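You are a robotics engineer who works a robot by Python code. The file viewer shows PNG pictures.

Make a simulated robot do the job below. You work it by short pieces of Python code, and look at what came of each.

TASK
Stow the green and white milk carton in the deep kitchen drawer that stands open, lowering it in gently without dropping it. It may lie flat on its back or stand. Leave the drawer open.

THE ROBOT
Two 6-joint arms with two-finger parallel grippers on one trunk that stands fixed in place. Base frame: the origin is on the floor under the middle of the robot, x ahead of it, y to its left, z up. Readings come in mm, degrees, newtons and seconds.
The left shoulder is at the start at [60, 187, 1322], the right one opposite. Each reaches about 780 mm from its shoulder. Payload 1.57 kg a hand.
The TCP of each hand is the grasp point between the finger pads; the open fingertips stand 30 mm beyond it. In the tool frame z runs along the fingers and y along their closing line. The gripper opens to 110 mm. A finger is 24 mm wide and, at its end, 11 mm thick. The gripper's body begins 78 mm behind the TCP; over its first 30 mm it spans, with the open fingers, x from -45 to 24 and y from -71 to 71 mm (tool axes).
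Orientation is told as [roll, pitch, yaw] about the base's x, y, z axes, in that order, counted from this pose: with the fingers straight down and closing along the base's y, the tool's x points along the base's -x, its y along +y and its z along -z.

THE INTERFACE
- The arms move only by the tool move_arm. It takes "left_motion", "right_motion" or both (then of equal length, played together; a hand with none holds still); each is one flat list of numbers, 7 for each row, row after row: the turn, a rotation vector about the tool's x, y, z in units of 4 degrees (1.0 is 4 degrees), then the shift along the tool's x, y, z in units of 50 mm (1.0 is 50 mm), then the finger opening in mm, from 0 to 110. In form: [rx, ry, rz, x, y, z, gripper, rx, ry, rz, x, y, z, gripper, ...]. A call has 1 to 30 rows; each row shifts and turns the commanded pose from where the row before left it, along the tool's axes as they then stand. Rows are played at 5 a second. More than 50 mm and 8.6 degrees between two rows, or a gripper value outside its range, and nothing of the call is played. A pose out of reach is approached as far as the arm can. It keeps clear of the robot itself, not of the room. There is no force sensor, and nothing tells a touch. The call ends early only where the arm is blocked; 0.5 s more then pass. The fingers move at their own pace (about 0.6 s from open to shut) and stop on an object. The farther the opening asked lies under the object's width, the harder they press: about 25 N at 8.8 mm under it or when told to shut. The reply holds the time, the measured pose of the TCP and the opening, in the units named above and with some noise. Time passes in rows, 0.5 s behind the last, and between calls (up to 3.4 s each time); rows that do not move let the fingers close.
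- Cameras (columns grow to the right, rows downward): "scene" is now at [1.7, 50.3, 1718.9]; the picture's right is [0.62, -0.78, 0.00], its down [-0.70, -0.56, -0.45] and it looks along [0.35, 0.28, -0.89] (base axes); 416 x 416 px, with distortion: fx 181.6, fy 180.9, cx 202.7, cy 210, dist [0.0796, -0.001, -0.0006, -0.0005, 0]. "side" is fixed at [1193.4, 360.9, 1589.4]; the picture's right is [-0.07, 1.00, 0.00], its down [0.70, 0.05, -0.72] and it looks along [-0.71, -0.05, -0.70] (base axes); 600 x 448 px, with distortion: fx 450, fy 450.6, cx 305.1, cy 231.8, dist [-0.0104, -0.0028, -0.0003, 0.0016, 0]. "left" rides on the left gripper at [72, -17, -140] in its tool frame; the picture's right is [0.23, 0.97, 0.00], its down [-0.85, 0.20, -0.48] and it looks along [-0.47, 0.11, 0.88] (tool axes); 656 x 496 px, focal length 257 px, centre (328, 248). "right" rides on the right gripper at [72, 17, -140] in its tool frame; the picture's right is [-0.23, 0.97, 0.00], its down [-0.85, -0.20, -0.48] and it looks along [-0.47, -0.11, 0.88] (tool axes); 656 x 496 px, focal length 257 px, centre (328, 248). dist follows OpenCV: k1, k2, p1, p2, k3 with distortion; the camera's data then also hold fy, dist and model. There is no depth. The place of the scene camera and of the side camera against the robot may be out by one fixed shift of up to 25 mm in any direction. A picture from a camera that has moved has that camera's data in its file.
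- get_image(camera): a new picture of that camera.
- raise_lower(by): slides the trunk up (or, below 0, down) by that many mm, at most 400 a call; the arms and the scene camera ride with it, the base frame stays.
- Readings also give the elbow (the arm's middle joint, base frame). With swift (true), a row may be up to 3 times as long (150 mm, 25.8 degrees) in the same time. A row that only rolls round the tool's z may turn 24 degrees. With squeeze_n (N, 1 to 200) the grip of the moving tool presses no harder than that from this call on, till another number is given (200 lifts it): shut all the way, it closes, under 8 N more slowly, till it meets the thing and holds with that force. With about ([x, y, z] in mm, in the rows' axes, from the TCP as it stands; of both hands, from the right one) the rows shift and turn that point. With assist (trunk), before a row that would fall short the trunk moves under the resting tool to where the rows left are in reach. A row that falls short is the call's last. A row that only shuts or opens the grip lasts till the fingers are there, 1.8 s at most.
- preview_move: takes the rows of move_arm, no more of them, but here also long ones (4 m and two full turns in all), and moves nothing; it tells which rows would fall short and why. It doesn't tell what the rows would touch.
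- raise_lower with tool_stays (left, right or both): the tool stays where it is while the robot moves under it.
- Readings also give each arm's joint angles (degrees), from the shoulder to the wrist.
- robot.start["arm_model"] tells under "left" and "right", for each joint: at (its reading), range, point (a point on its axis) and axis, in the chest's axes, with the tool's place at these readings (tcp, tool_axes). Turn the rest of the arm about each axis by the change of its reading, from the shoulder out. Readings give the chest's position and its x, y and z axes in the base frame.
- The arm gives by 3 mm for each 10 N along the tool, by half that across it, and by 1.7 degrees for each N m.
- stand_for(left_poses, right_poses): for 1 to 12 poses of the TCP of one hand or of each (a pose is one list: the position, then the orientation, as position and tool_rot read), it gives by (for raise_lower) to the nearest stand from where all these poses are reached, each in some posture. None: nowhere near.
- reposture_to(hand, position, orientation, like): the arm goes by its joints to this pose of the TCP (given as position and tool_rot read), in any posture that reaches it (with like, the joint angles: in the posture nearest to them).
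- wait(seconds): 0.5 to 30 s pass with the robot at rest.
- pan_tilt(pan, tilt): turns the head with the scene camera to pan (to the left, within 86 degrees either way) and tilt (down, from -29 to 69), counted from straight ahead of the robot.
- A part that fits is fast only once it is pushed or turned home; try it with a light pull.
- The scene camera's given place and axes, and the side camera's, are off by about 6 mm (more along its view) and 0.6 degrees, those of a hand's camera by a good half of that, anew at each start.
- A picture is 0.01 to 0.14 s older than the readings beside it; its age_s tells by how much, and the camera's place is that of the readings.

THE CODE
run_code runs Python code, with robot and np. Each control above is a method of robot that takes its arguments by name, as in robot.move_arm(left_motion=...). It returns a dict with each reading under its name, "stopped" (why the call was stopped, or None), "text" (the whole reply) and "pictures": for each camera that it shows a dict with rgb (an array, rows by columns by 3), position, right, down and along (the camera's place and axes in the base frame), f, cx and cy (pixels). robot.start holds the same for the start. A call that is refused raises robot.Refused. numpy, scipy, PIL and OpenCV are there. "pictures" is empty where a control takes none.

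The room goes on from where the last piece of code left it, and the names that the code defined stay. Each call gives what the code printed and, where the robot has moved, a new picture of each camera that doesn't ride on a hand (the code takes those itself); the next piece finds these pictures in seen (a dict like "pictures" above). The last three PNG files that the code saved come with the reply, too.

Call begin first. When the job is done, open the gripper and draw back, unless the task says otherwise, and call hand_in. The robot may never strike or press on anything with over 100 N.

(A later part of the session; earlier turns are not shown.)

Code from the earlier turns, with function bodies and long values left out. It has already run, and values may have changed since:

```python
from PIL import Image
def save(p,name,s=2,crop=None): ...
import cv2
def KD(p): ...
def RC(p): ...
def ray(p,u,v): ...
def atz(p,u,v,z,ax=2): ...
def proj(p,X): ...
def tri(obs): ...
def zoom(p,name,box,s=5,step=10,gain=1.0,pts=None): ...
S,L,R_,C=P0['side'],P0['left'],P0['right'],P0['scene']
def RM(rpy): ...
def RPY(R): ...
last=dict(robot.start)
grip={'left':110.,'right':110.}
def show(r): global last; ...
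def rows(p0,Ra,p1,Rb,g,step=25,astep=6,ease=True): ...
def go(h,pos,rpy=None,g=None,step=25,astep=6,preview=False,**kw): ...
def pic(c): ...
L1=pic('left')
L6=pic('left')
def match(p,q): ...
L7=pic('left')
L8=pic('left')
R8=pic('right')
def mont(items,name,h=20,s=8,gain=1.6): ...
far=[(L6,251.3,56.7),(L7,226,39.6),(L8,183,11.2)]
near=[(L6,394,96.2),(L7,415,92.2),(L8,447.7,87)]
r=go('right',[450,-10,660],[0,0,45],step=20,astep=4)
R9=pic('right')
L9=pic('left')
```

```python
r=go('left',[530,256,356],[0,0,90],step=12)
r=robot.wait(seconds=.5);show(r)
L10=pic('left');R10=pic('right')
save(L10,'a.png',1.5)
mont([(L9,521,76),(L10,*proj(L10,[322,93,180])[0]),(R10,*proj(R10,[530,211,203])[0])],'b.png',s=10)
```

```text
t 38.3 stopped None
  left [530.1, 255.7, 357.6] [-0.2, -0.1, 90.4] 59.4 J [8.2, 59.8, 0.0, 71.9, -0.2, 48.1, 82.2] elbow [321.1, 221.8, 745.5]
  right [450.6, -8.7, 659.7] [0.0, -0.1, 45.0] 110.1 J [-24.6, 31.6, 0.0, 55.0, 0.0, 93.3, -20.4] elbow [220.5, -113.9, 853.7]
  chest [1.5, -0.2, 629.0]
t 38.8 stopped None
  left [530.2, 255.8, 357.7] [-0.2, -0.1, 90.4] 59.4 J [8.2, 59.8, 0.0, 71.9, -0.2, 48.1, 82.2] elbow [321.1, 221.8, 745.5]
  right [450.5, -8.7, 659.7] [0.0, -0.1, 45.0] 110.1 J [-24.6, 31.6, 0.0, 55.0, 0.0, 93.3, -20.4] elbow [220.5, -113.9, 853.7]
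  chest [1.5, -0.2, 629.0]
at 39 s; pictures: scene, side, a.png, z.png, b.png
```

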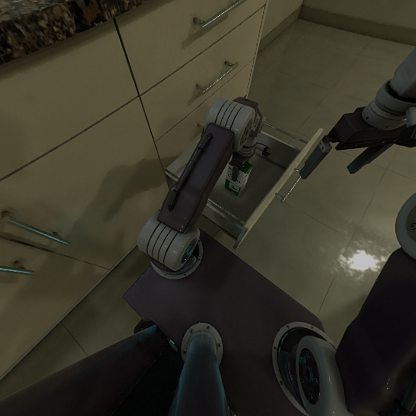

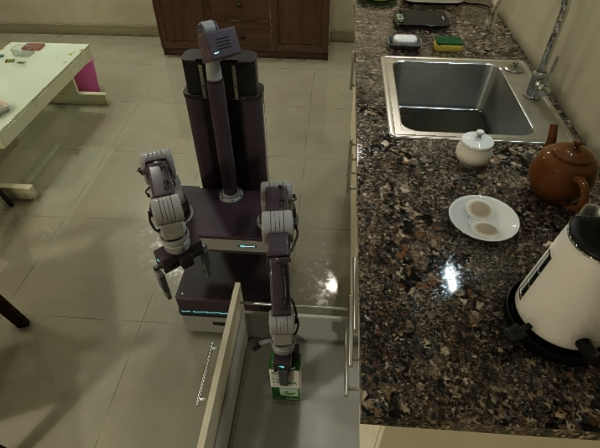

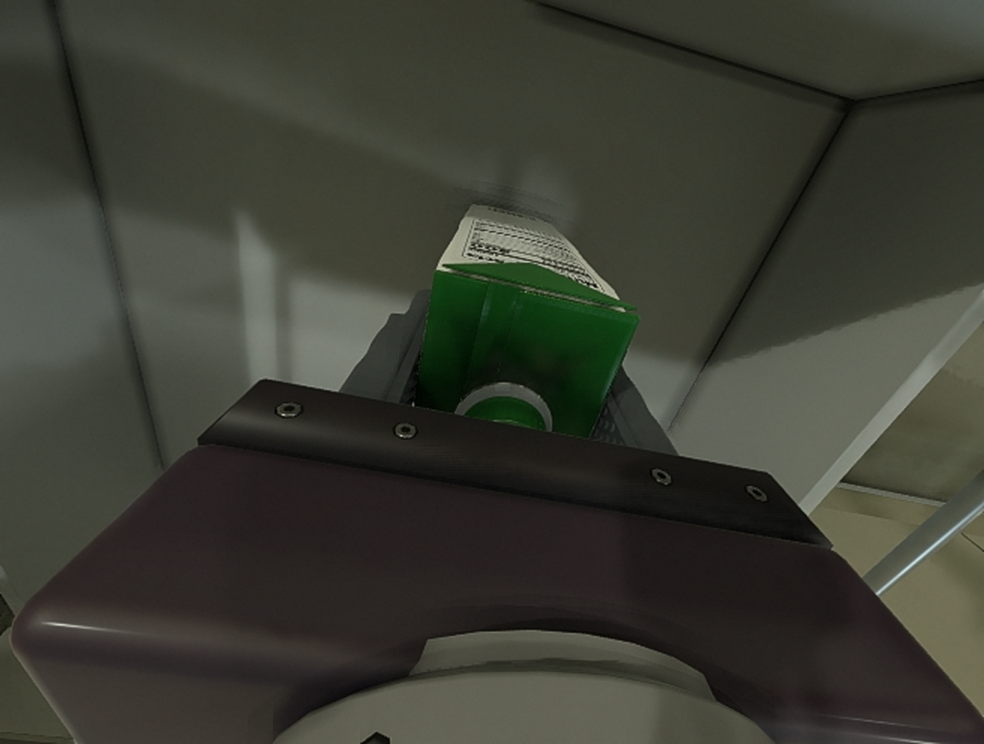

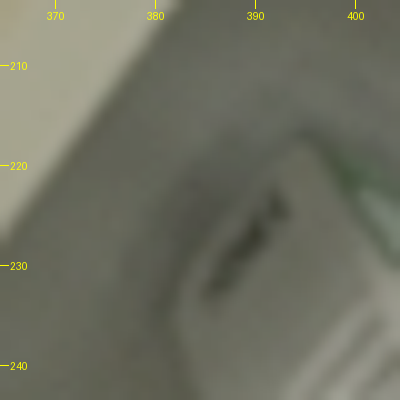

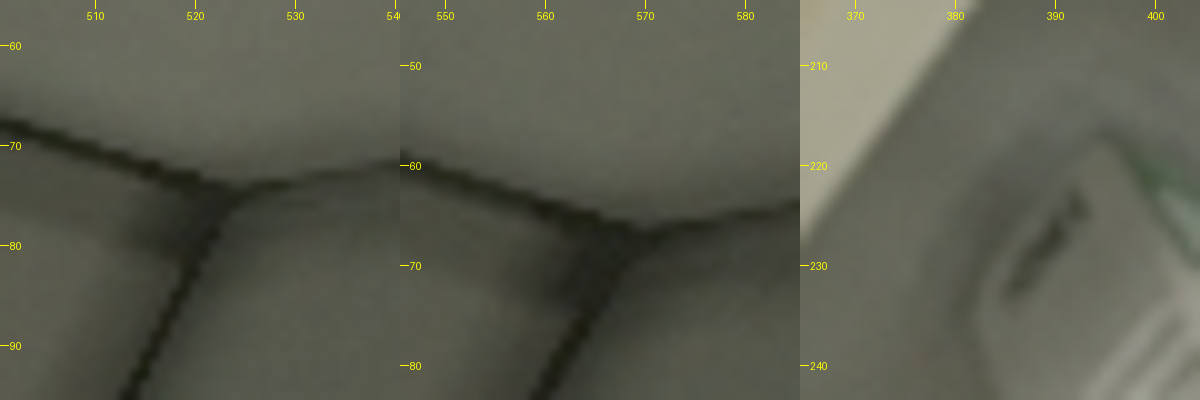

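```python
near2=near+[(L9,523.5,75),(L10,569.5,67.3)]
print(tri(near2),tri(near2[2:]))
def gray(p): return cv2.cvtColor(p['rgb'],cv2.COLOR_RGB2GRAY)
def track(p,q,pts,w=15):
    a=np.array(pts,np.float32).reshape(-1,1,2)
    def nrm(p):
        g=gray(p).astype(np.float32); g=np.log(g+10); g=g-cv2.GaussianBlur(g,(0,0),5)
        return np.clip(128+g*110,0,255).astype('uint8')
    b,st,e=cv2.calcOpticalFlowPyrLK(nrm(p),nrm(q),a,None,winSize=(w,w),maxLevel=1,criteria=(3,50,.001))
    return (b-a)[:,0].round(2)
cp=[(296,178),(420,208),(335,258),(325,165)]
log=[]
def stepdown(d):
    r=robot.move_arm(left_motion=[0,0,0,0,0,d/100,40,0,0,0,0,0,d/100,40])
    global last; last=r
    l=pic('left');rr=pic('right');log.append((r,l,rr))
    s=track(L10,l,cp)
    print(r['left_position'],r['left_tool_rot'],r['left_width'],r['stopped'],'slip',[[round(float(x),2) for x in y] for y in s],'R',track(R10,rr,[(389,228),(402,240)],13).astype(float).round(2).tolist())
    return s
for i in range(8):
    s=stepdown(2)
    if np.abs(s).max()>.6 or last['stopped']: break
zoom(log[-1][1],'a.png',(270,100,440,280),6,gain=1.5)
zoom(log[-1][2],'b.png',(360,195,440,275),10,gain=1.5)
```

```text
(array([321.6,  93.3, 184.9]), [[0.1, 0.6], [-0.3, 1.0], [0.3, -0.1], [0.3, -1.7], [0.7, -2.9]]) (array([322.3,  95.1, 186.8]), [[-0.1, 0.8], [-0.0, -0.3], [0.4, -1.2]])
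[530.7, 255.9, 355.8] [-0.2, -0.1, 90.4] 59.4 None slip [[0.0, -0.06], [0.15, 0.04], [0.36, -0.1], [0.03, -0.01]] R [[-0.22, -0.25], [-0.37, -0.19]]
[530.2, 256.0, 353.2] [-0.2, -0.1, 90.4] 59.4 None slip [[0.02, -0.1], [0.19, 0.01], [0.11, -0.15], [0.06, -0.03]] R [[-0.38, -0.98], [-0.66, -1.06]]
[531.1, 254.6, 350.7] [-0.2, -0.1, 90.4] 59.4 None slip [[0.1, -0.17], [0.24, -0.06], [0.41, -0.18], [0.12, -0.06]] R [[-0.5, -1.34], [-0.92, -1.42]]
[531.4, 256.1, 349.9] [-0.2, -0.1, 90.4] 59.4 None slip [[0.09, -0.23], [0.24, -0.1], [0.39, -0.24], [0.13, -0.1]] R [[-0.71, -1.44], [-1.17, -1.55]]
[531.3, 254.8, 346.9] [-0.2, -0.1, 90.4] 59.4 None slip [[0.09, -0.27], [0.22, -0.18], [0.33, -0.26], [0.14, -0.12]] R [[-1.08, -1.75], [-1.7, -1.95]]
[531.8, 256.0, 344.4] [-0.2, -0.1, 90.4] 59.4 None slip [[0.1, -0.34], [0.2, -0.23], [0.42, -0.31], [0.16, -0.17]] R [[-1.33, -2.39], [-1.81, -2.88]]
[531.7, 256.0, 342.8] [-0.2, -0.1, 90.4] 59.4 None slip [[0.08, -0.35], [0.22, -0.26], [0.46, -0.31], [0.15, -0.17]] R [[-1.27, -2.42], [-1.78, -2.85]]
[531.3, 254.4, 341.1] [-0.2, -0.1, 90.4] 59.4 None slip [[0.12, -0.38], [0.28, -0.25], [0.77, -0.39], [0.16, -0.21]] R [[-1.59, -2.76], [-2.2, -3.38]]
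at 45 s; pictures: scene, side, a.png, b.png
```

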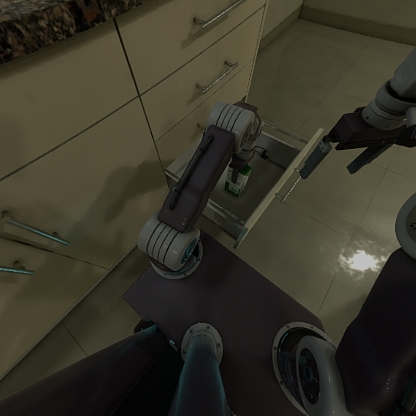

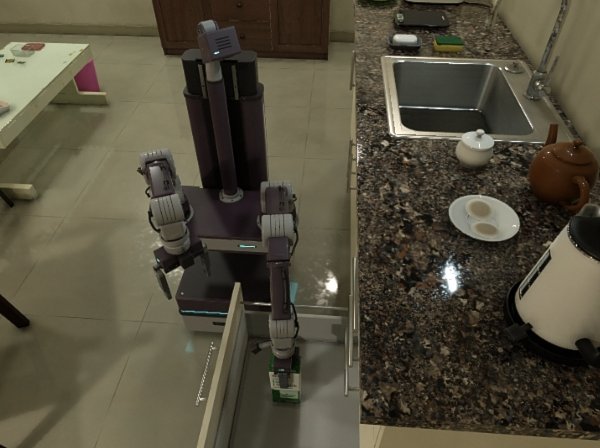

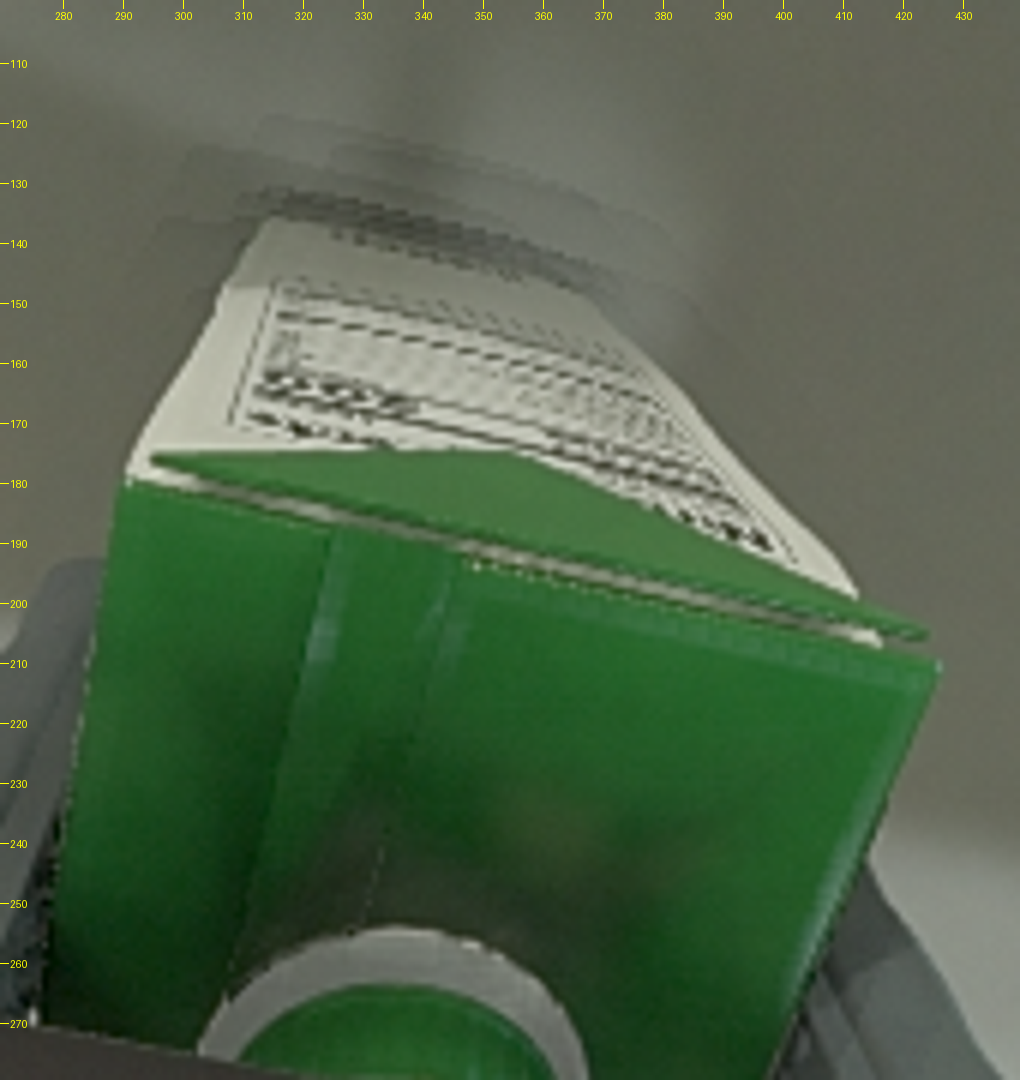

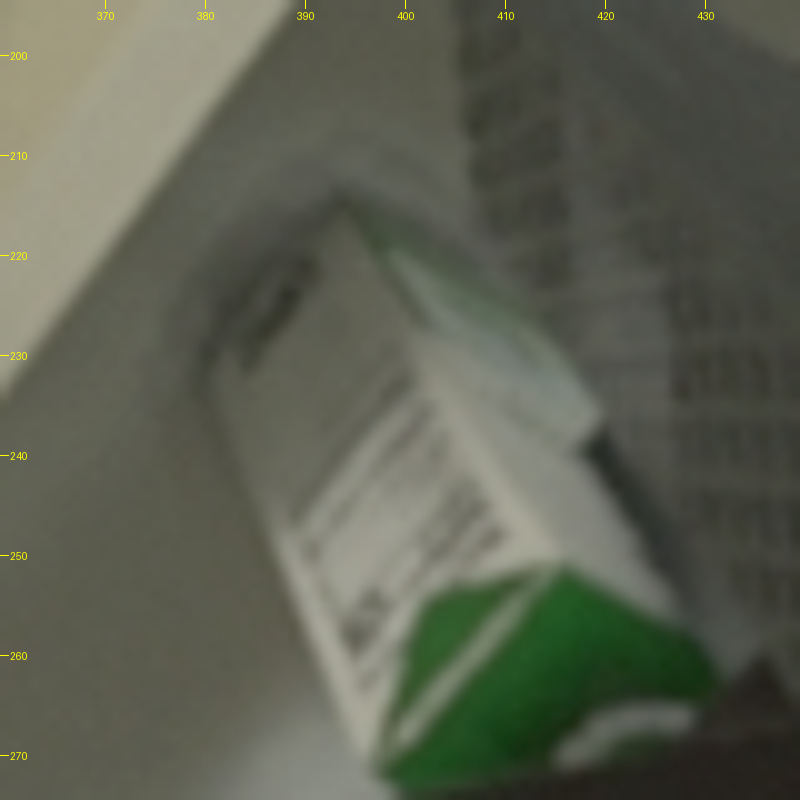

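```python
cp=[(296,178),(420,208),(350,175),(325,165)]
prev=track(L10,log[-1][1],cp)
base=prev.copy()
for i in range(10):
    s=stepdown(1.5)
    print('   J',last['left_joint angles'],'chest',last['chest position'])
    if np.abs(s-prev).max()>.25 or np.abs(s-base).max()>.7 or last['stopped']: break
    prev=s
zoom(log[-1][1],'a.png',(270,100,440,280),6,gain=1.5)
zoom(log[-1][2],'b.png',(360,195,440,275),10,gain=1.5)
```

```text
[531.9, 255.5, 338.6] [-0.2, -0.1, 90.4] 59.4 None slip [[0.13, -0.49], [0.11, -0.38], [0.93, -0.15], [0.17, -0.25]] R [[-1.74, -3.23], [-2.35, -3.74]]
   J [8.2, 62.3, 0.0, 71.2, -0.2, 46.3, 82.3] chest [1.5, -0.2, 629.0]
[531.2, 255.4, 337.6] [-0.2, -0.1, 90.4] 59.4 None slip [[0.12, -0.52], [0.0, -0.45], [0.95, -0.16], [0.14, -0.28]] R [[-1.87, -3.27], [-2.53, -3.69]]
   J [8.2, 62.7, 0.0, 70.8, -0.2, 46.4, 82.2] chest [1.5, -0.2, 629.0]
[529.7, 255.2, 334.9] [-0.2, -0.1, 90.4] 59.4 None slip [[0.1, -0.53], [-0.05, -0.52], [1.02, -0.18], [0.14, -0.31]] R [[-2.28, -3.87], [-2.7, -4.6]]
   J [8.1, 62.7, 0.0, 71.1, -0.2, 45.9, 82.3] chest [1.5, -0.2, 629.0]
[530.1, 254.8, 335.6] [-0.2, -0.1, 90.4] 59.4 None slip [[0.12, -0.57], [-0.09, -0.58], [1.09, -0.18], [0.12, -0.34]] R [[-2.52, -3.98], [0.94, 2.89]]
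   J [8.2, 63.1, 0.0, 70.8, -0.2, 45.9, 82.3] chest [1.6, -0.2, 629.0]
[529.7, 255.0, 332.9] [-0.2, -0.1, 90.4] 59.4 None slip [[0.11, -0.64], [-0.03, -0.56], [1.29, -0.18], [0.06, -0.39]] R [[-2.7, -4.09], [0.76, 2.59]]
   J [8.2, 63.2, 0.0, 70.8, -0.2, 45.7, 82.3] chest [1.5, -0.2, 629.0]
[529.6, 255.1, 332.8] [-0.3, -0.1, 90.4] 59.4 None slip [[0.11, -0.62], [-0.0, -0.57], [1.23, -0.18], [0.1, -0.36]] R [[-2.75, -4.29], [0.81, 2.45]]
   J [8.2, 63.3, 0.0, 70.8, -0.2, 45.6, 82.2] chest [1.3, -0.4, 629.1]
[531.1, 257.2, 332.0] [0.0, 0.0, 90.3] 59.4 None slip [[0.11, -0.58], [-0.05, -0.56], [1.12, -0.18], [0.11, -0.34]] R [[-2.75, -4.28], [0.72, 2.58]]
   J [8.3, 63.6, 0.0, 70.1, 0.1, 46.2, 81.9] chest [1.0, -0.4, 629.1]
[531.0, 257.2, 332.0] [0.0, 0.0, 90.3] 59.4 None slip [[0.12, -0.55], [-0.04, -0.57], [1.07, -0.18], [0.12, -0.32]] R [[-2.76, -4.17], [0.79, 2.72]]
   J [8.3, 63.6, 0.0, 70.1, 0.1, 46.1, 81.9] chest [0.8, -0.5, 629.1]
[531.0, 257.3, 332.0] [0.0, 0.0, 90.3] 59.4 None slip [[0.11, -0.52], [-0.07, -0.54], [1.0, -0.17], [0.15, -0.29]] R [[-2.81, -4.11], [0.75, 2.68]]
   J [8.4, 63.8, 0.0, 70.0, 0.1, 46.2, 81.8] chest [-0.9, 0.7, 629.6]
[531.1, 257.2, 332.0] [0.0, 0.0, 90.3] 59.4 None slip [[0.12, -0.51], [-0.0, -0.46], [0.99, -0.16], [0.15, -0.28]] R [[-2.74, -4.14], [0.84, 2.8]]
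   J [8.3, 63.8, 0.0, 69.9, 0.1, 46.3, 81.9] chest [-1.0, 0.6, 629.6]
at 52 s; pictures: scene, side, a.png, b.png
```

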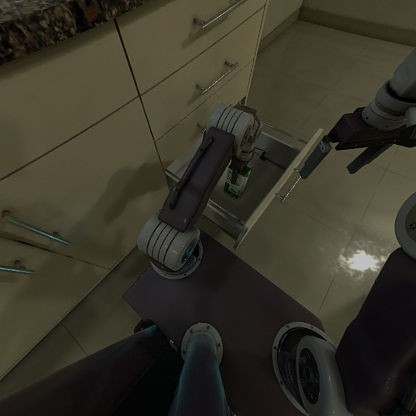

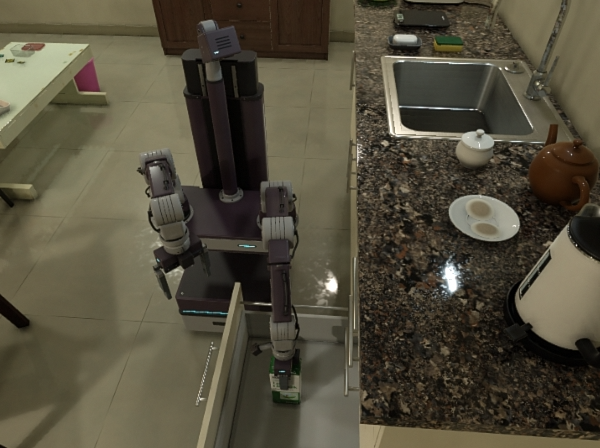

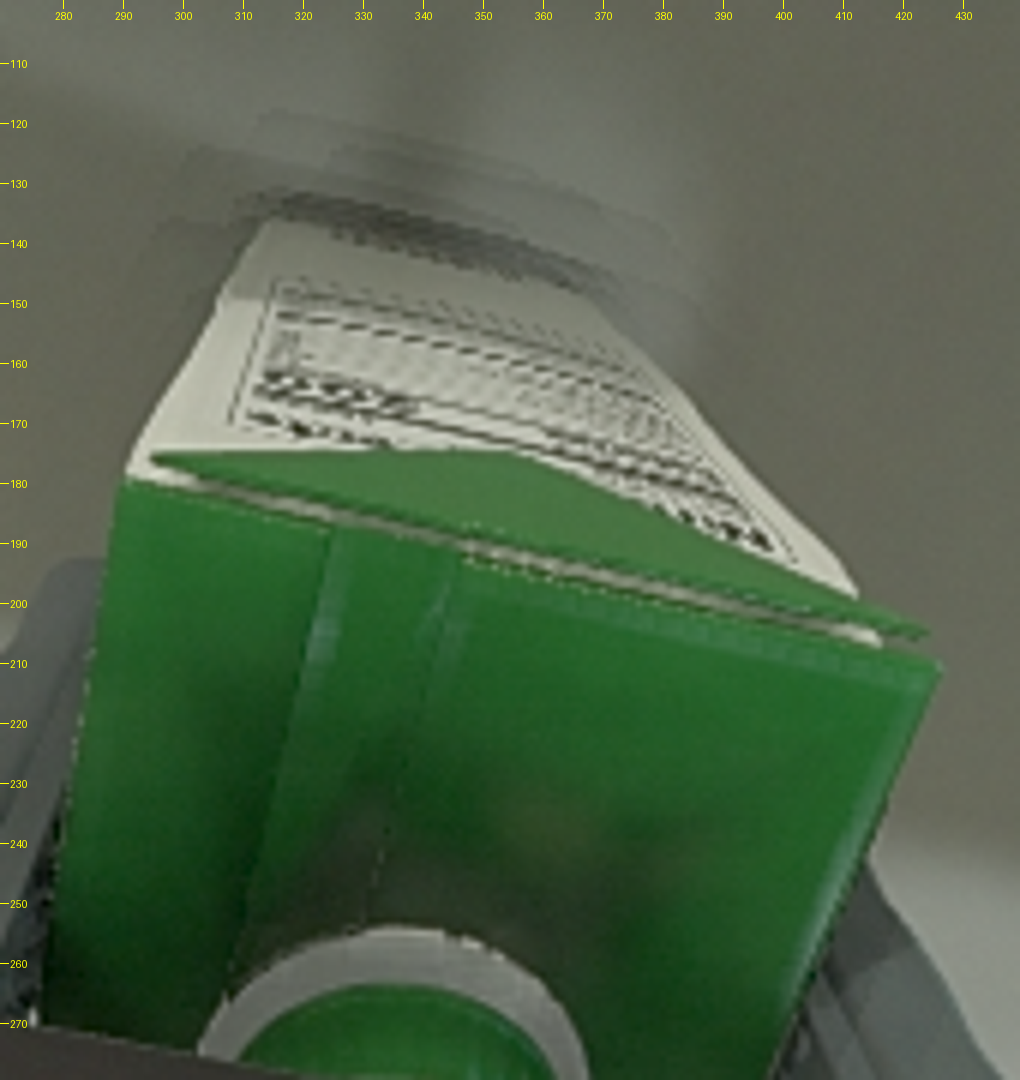

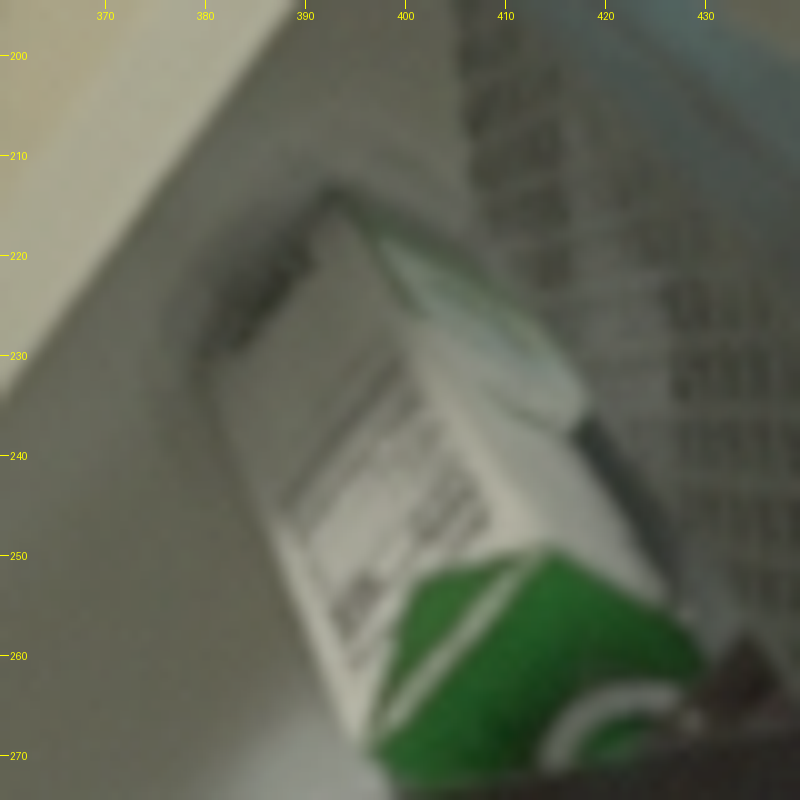

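```python
r=robot.move_arm(left_motion=[0,0,0,0,0,-1.5/50,40,0,0,0,0,0,-1.5/50,40]);show(r)
m=[]
for g in (50,54,58,62,66,72,80,90,100,110,110): m+=[0,0,0,0,0,0,g]
r=robot.move_arm(left_motion=m);show(r);grip['left']=110.
L11=pic('left');R11=pic('right')
save(L11,'a.png',1.5);zoom(R11,'b.png',(360,195,440,275),10,gain=1.5)
```

```text
t 52.0 stopped None
  left [531.1, 257.1, 332.0] [0.0, 0.0, 90.3] 59.4 J [8.3, 63.7, 0.0, 70.1, 0.1, 46.2, 81.9] elbow [330.1, 227.0, 724.7]
  right [450.1, -9.5, 660.0] [0.0, -0.2, 45.0] 110.1 J [-24.6, 31.8, 0.0, 54.8, 0.0, 93.3, -20.5] elbow [223.0, -111.0, 856.3]
  chest [-0.8, 0.7, 629.5]
t 55.6 stopped None
  left [531.7, 255.4, 328.4] [0.1, -0.1, 90.3] 109.9 J [8.3, 64.3, 0.0, 69.7, 0.0, 46.0, 82.0] elbow [327.1, 223.9, 723.3]
  right [450.3, -9.2, 660.1] [0.0, -0.1, 45.0] 110.1 J [-24.6, 31.6, 0.0, 54.9, 0.0, 93.3, -20.4] elbow [222.9, -110.3, 855.3]
  chest [0.7, 0.7, 629.2]
at 56 s; pictures: scene, side, a.png, b.png
```

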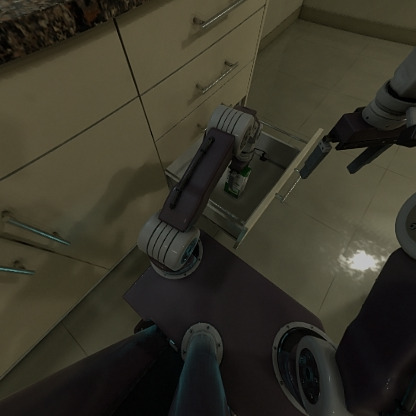

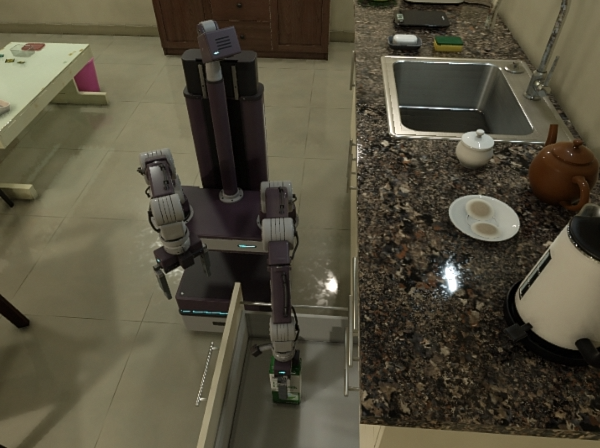

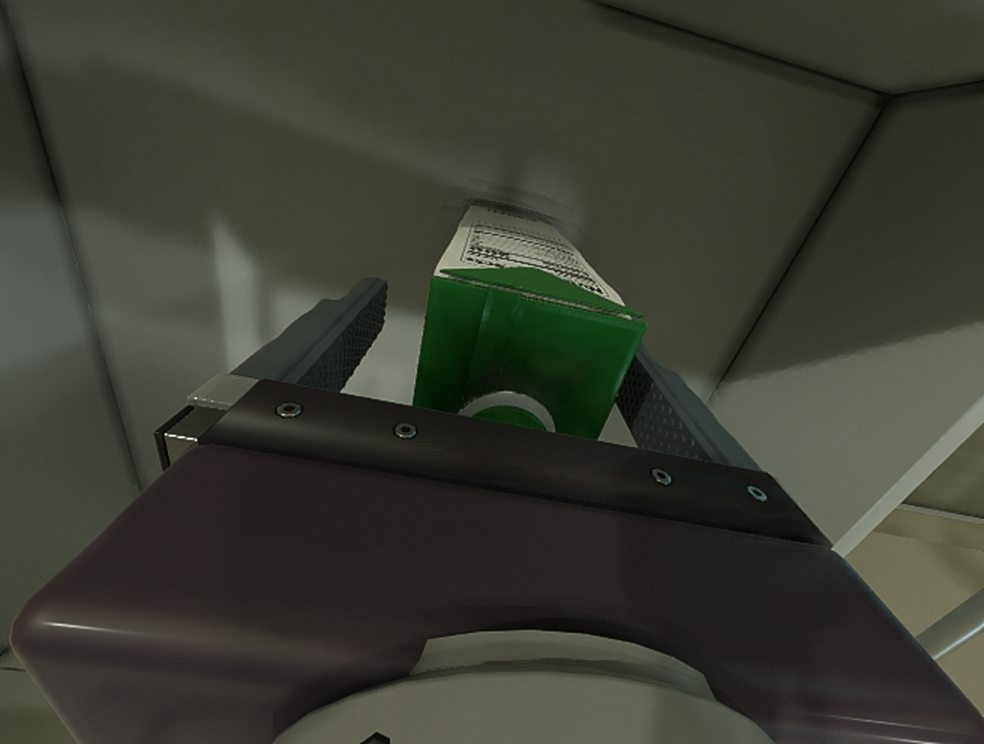

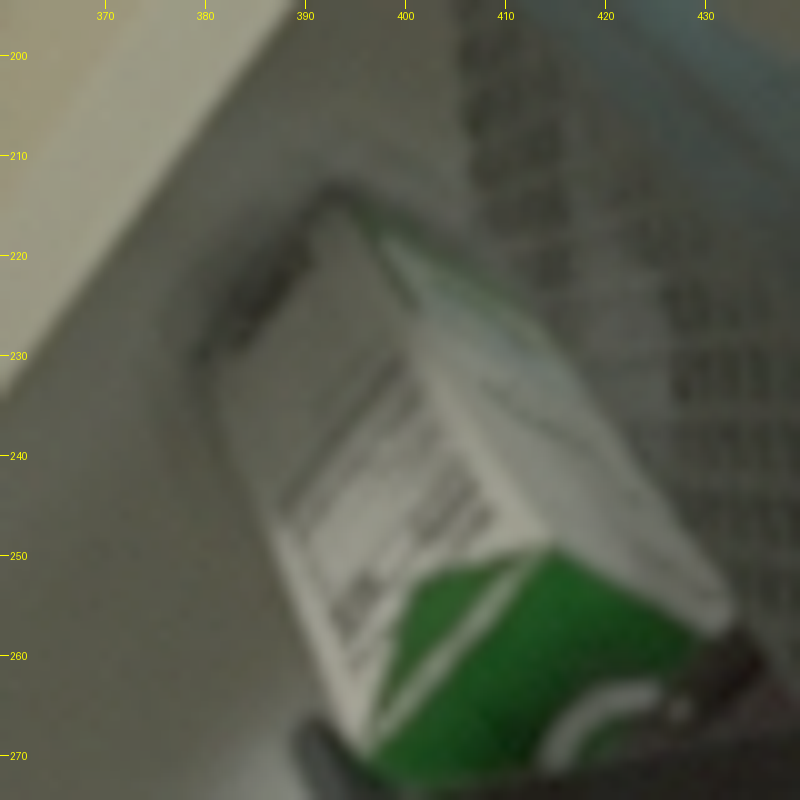

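```python
r=go('left',[531,255,470],[0,0,90],step=18)
L12=pic('left')
r=robot.raise_lower(by=380);show(r)
r=robot.wait(seconds=2);show(r)
L13=pic('left');S13=pic('side')
save(L12,'a.png',1.5);save(L13,'b.png',1.5);save(S13,'c.png',2)
```

```text
t 58.1 stopped None
  left [529.6, 256.0, 469.7] [-0.1, 0.1, 89.8] 109.9 J [8.4, 47.6, 0.0, 69.2, 0.0, 63.1, 81.4] elbow [292.8, 220.1, 796.5]
  right [450.3, -9.2, 660.0] [0.0, -0.1, 45.0] 110.1 J [-24.6, 31.6, 0.0, 54.9, 0.0, 93.3, -20.4] elbow [222.9, -110.3, 855.3]
  chest [0.6, 0.7, 629.2]
t 62.9 stopped None
  left [529.9, 256.9, 850.0] [0.0, 0.1, 89.8] 109.9 J [8.3, 47.3, 0.0, 68.8, 0.0, 63.9, 81.4] elbow [288.9, 218.9, 1172.7]
  right [450.4, -9.4, 1039.9] [0.0, -0.1, 45.0] 110.1 J [-24.6, 32.0, 0.0, 53.2, 0.0, 94.7, -20.4] elbow [219.0, -112.9, 1227.0]
  chest [1.5, 0.2, 1004.2]
t 64.9 stopped None
  left [530.2, 256.2, 849.3] [0.0, 0.1, 89.8] 109.9 J [8.3, 47.2, 0.0, 68.7, 0.0, 63.9, 81.4] elbow [287.0, 219.9, 1175.6]
  right [450.3, -9.4, 1040.4] [0.0, -0.1, 45.0] 110.1 J [-24.6, 32.0, 0.0, 53.1, 0.0, 94.8, -20.4] elbow [219.0, -112.9, 1227.0]
  chest [1.4, 0.1, 1004.3]
at 65 s; pictures: scene, side, a.png, b.png, c.png
```

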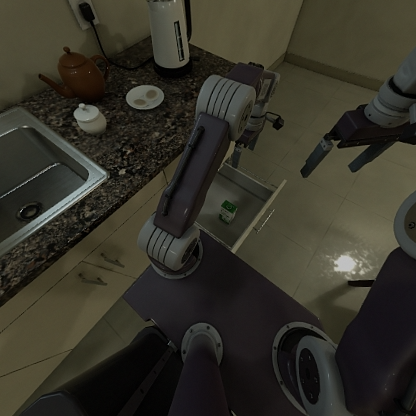

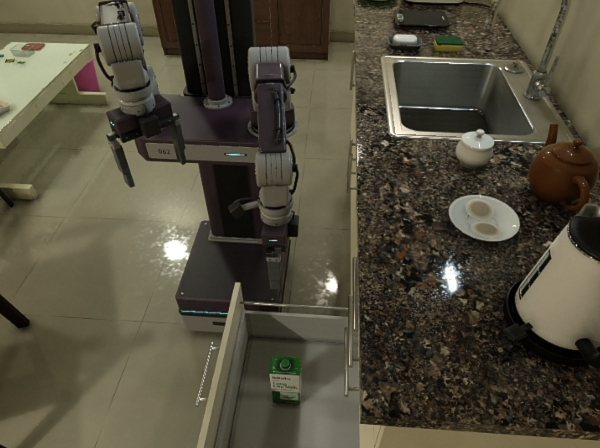

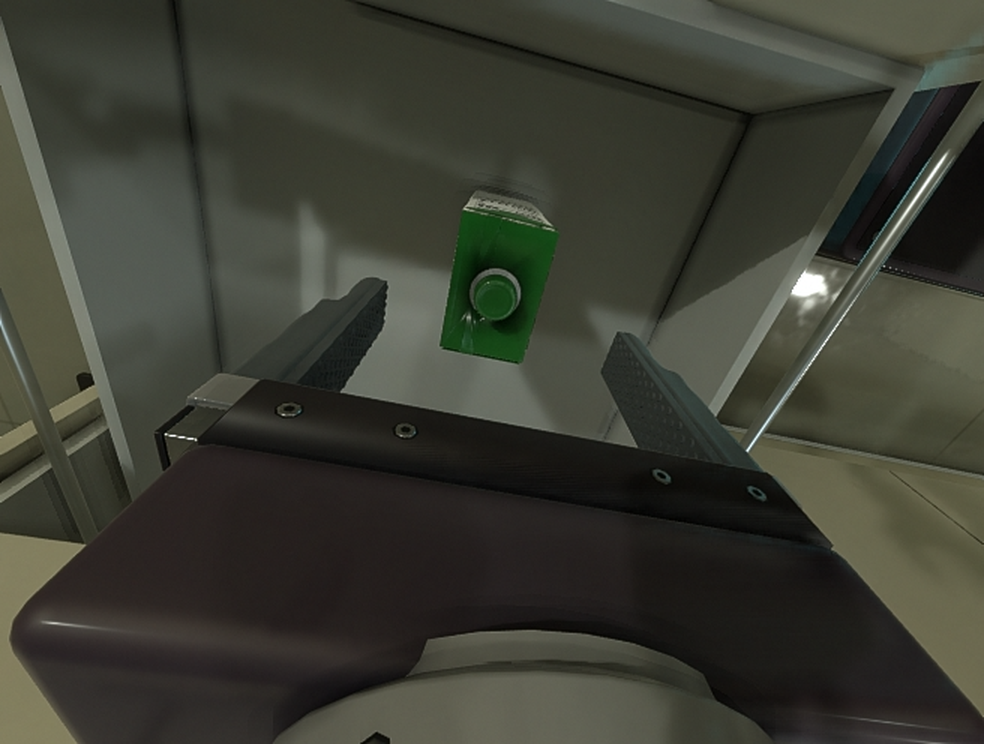

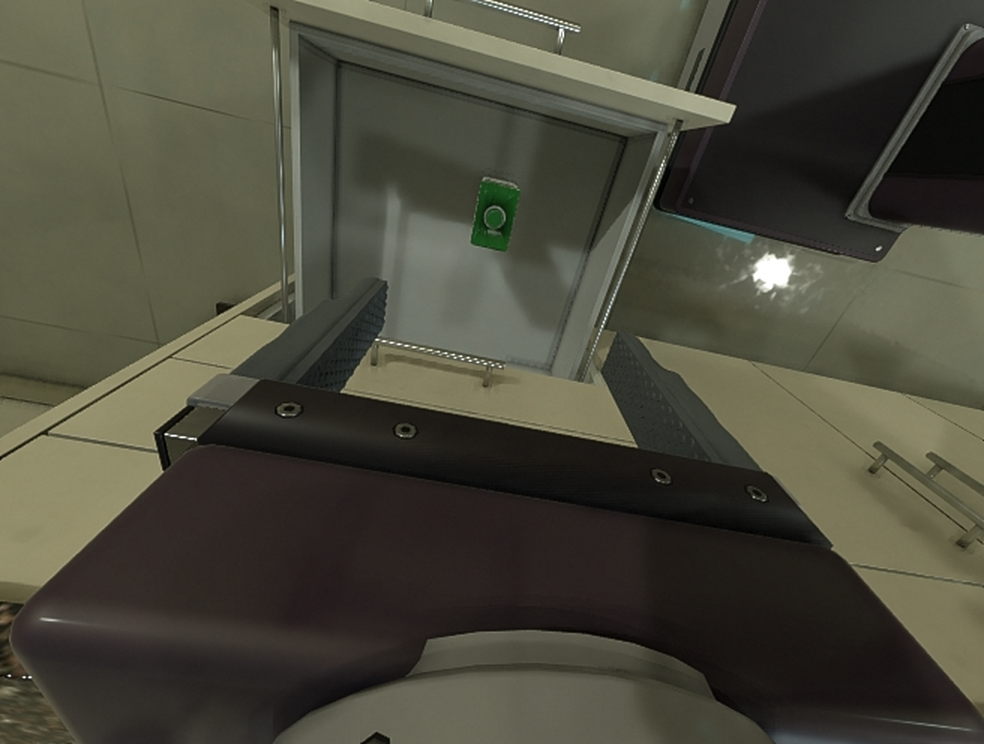

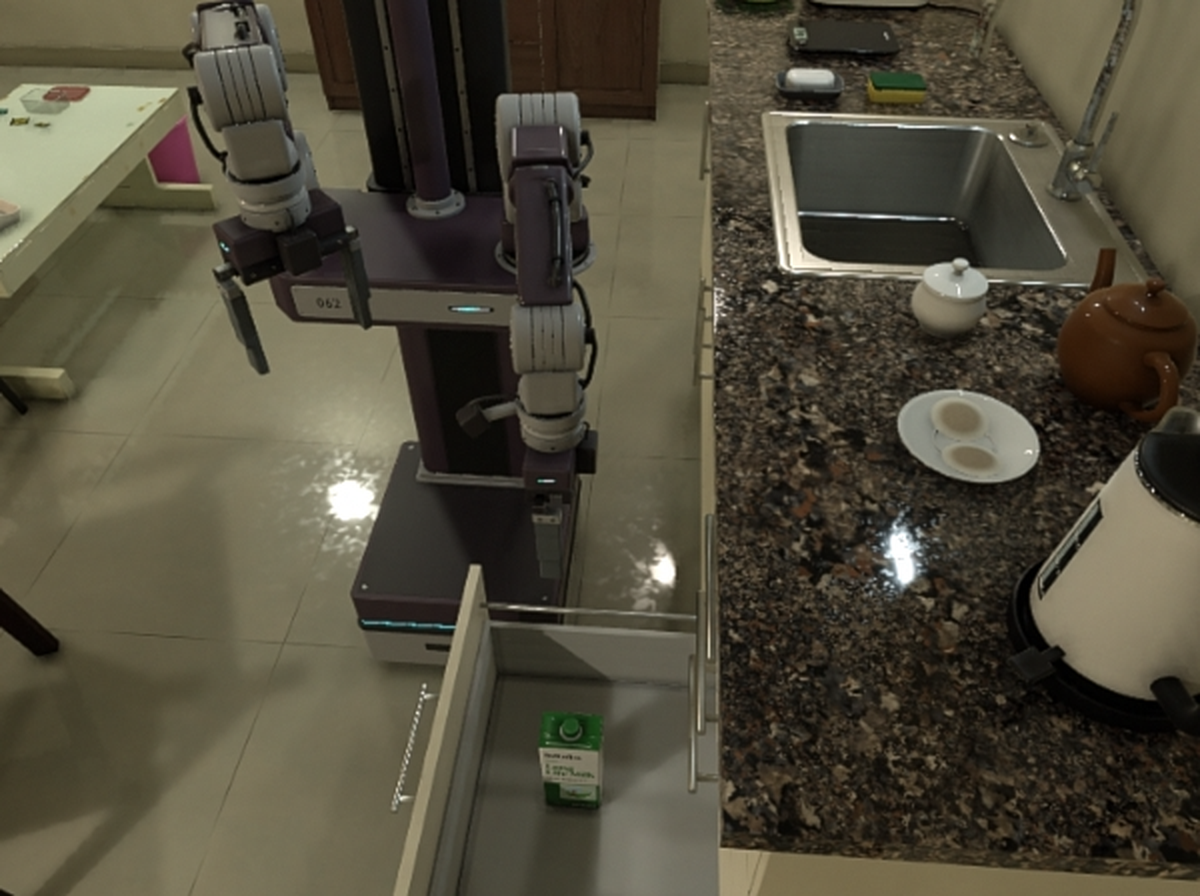

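Request:
hand_in()

```text
Handed in.
```

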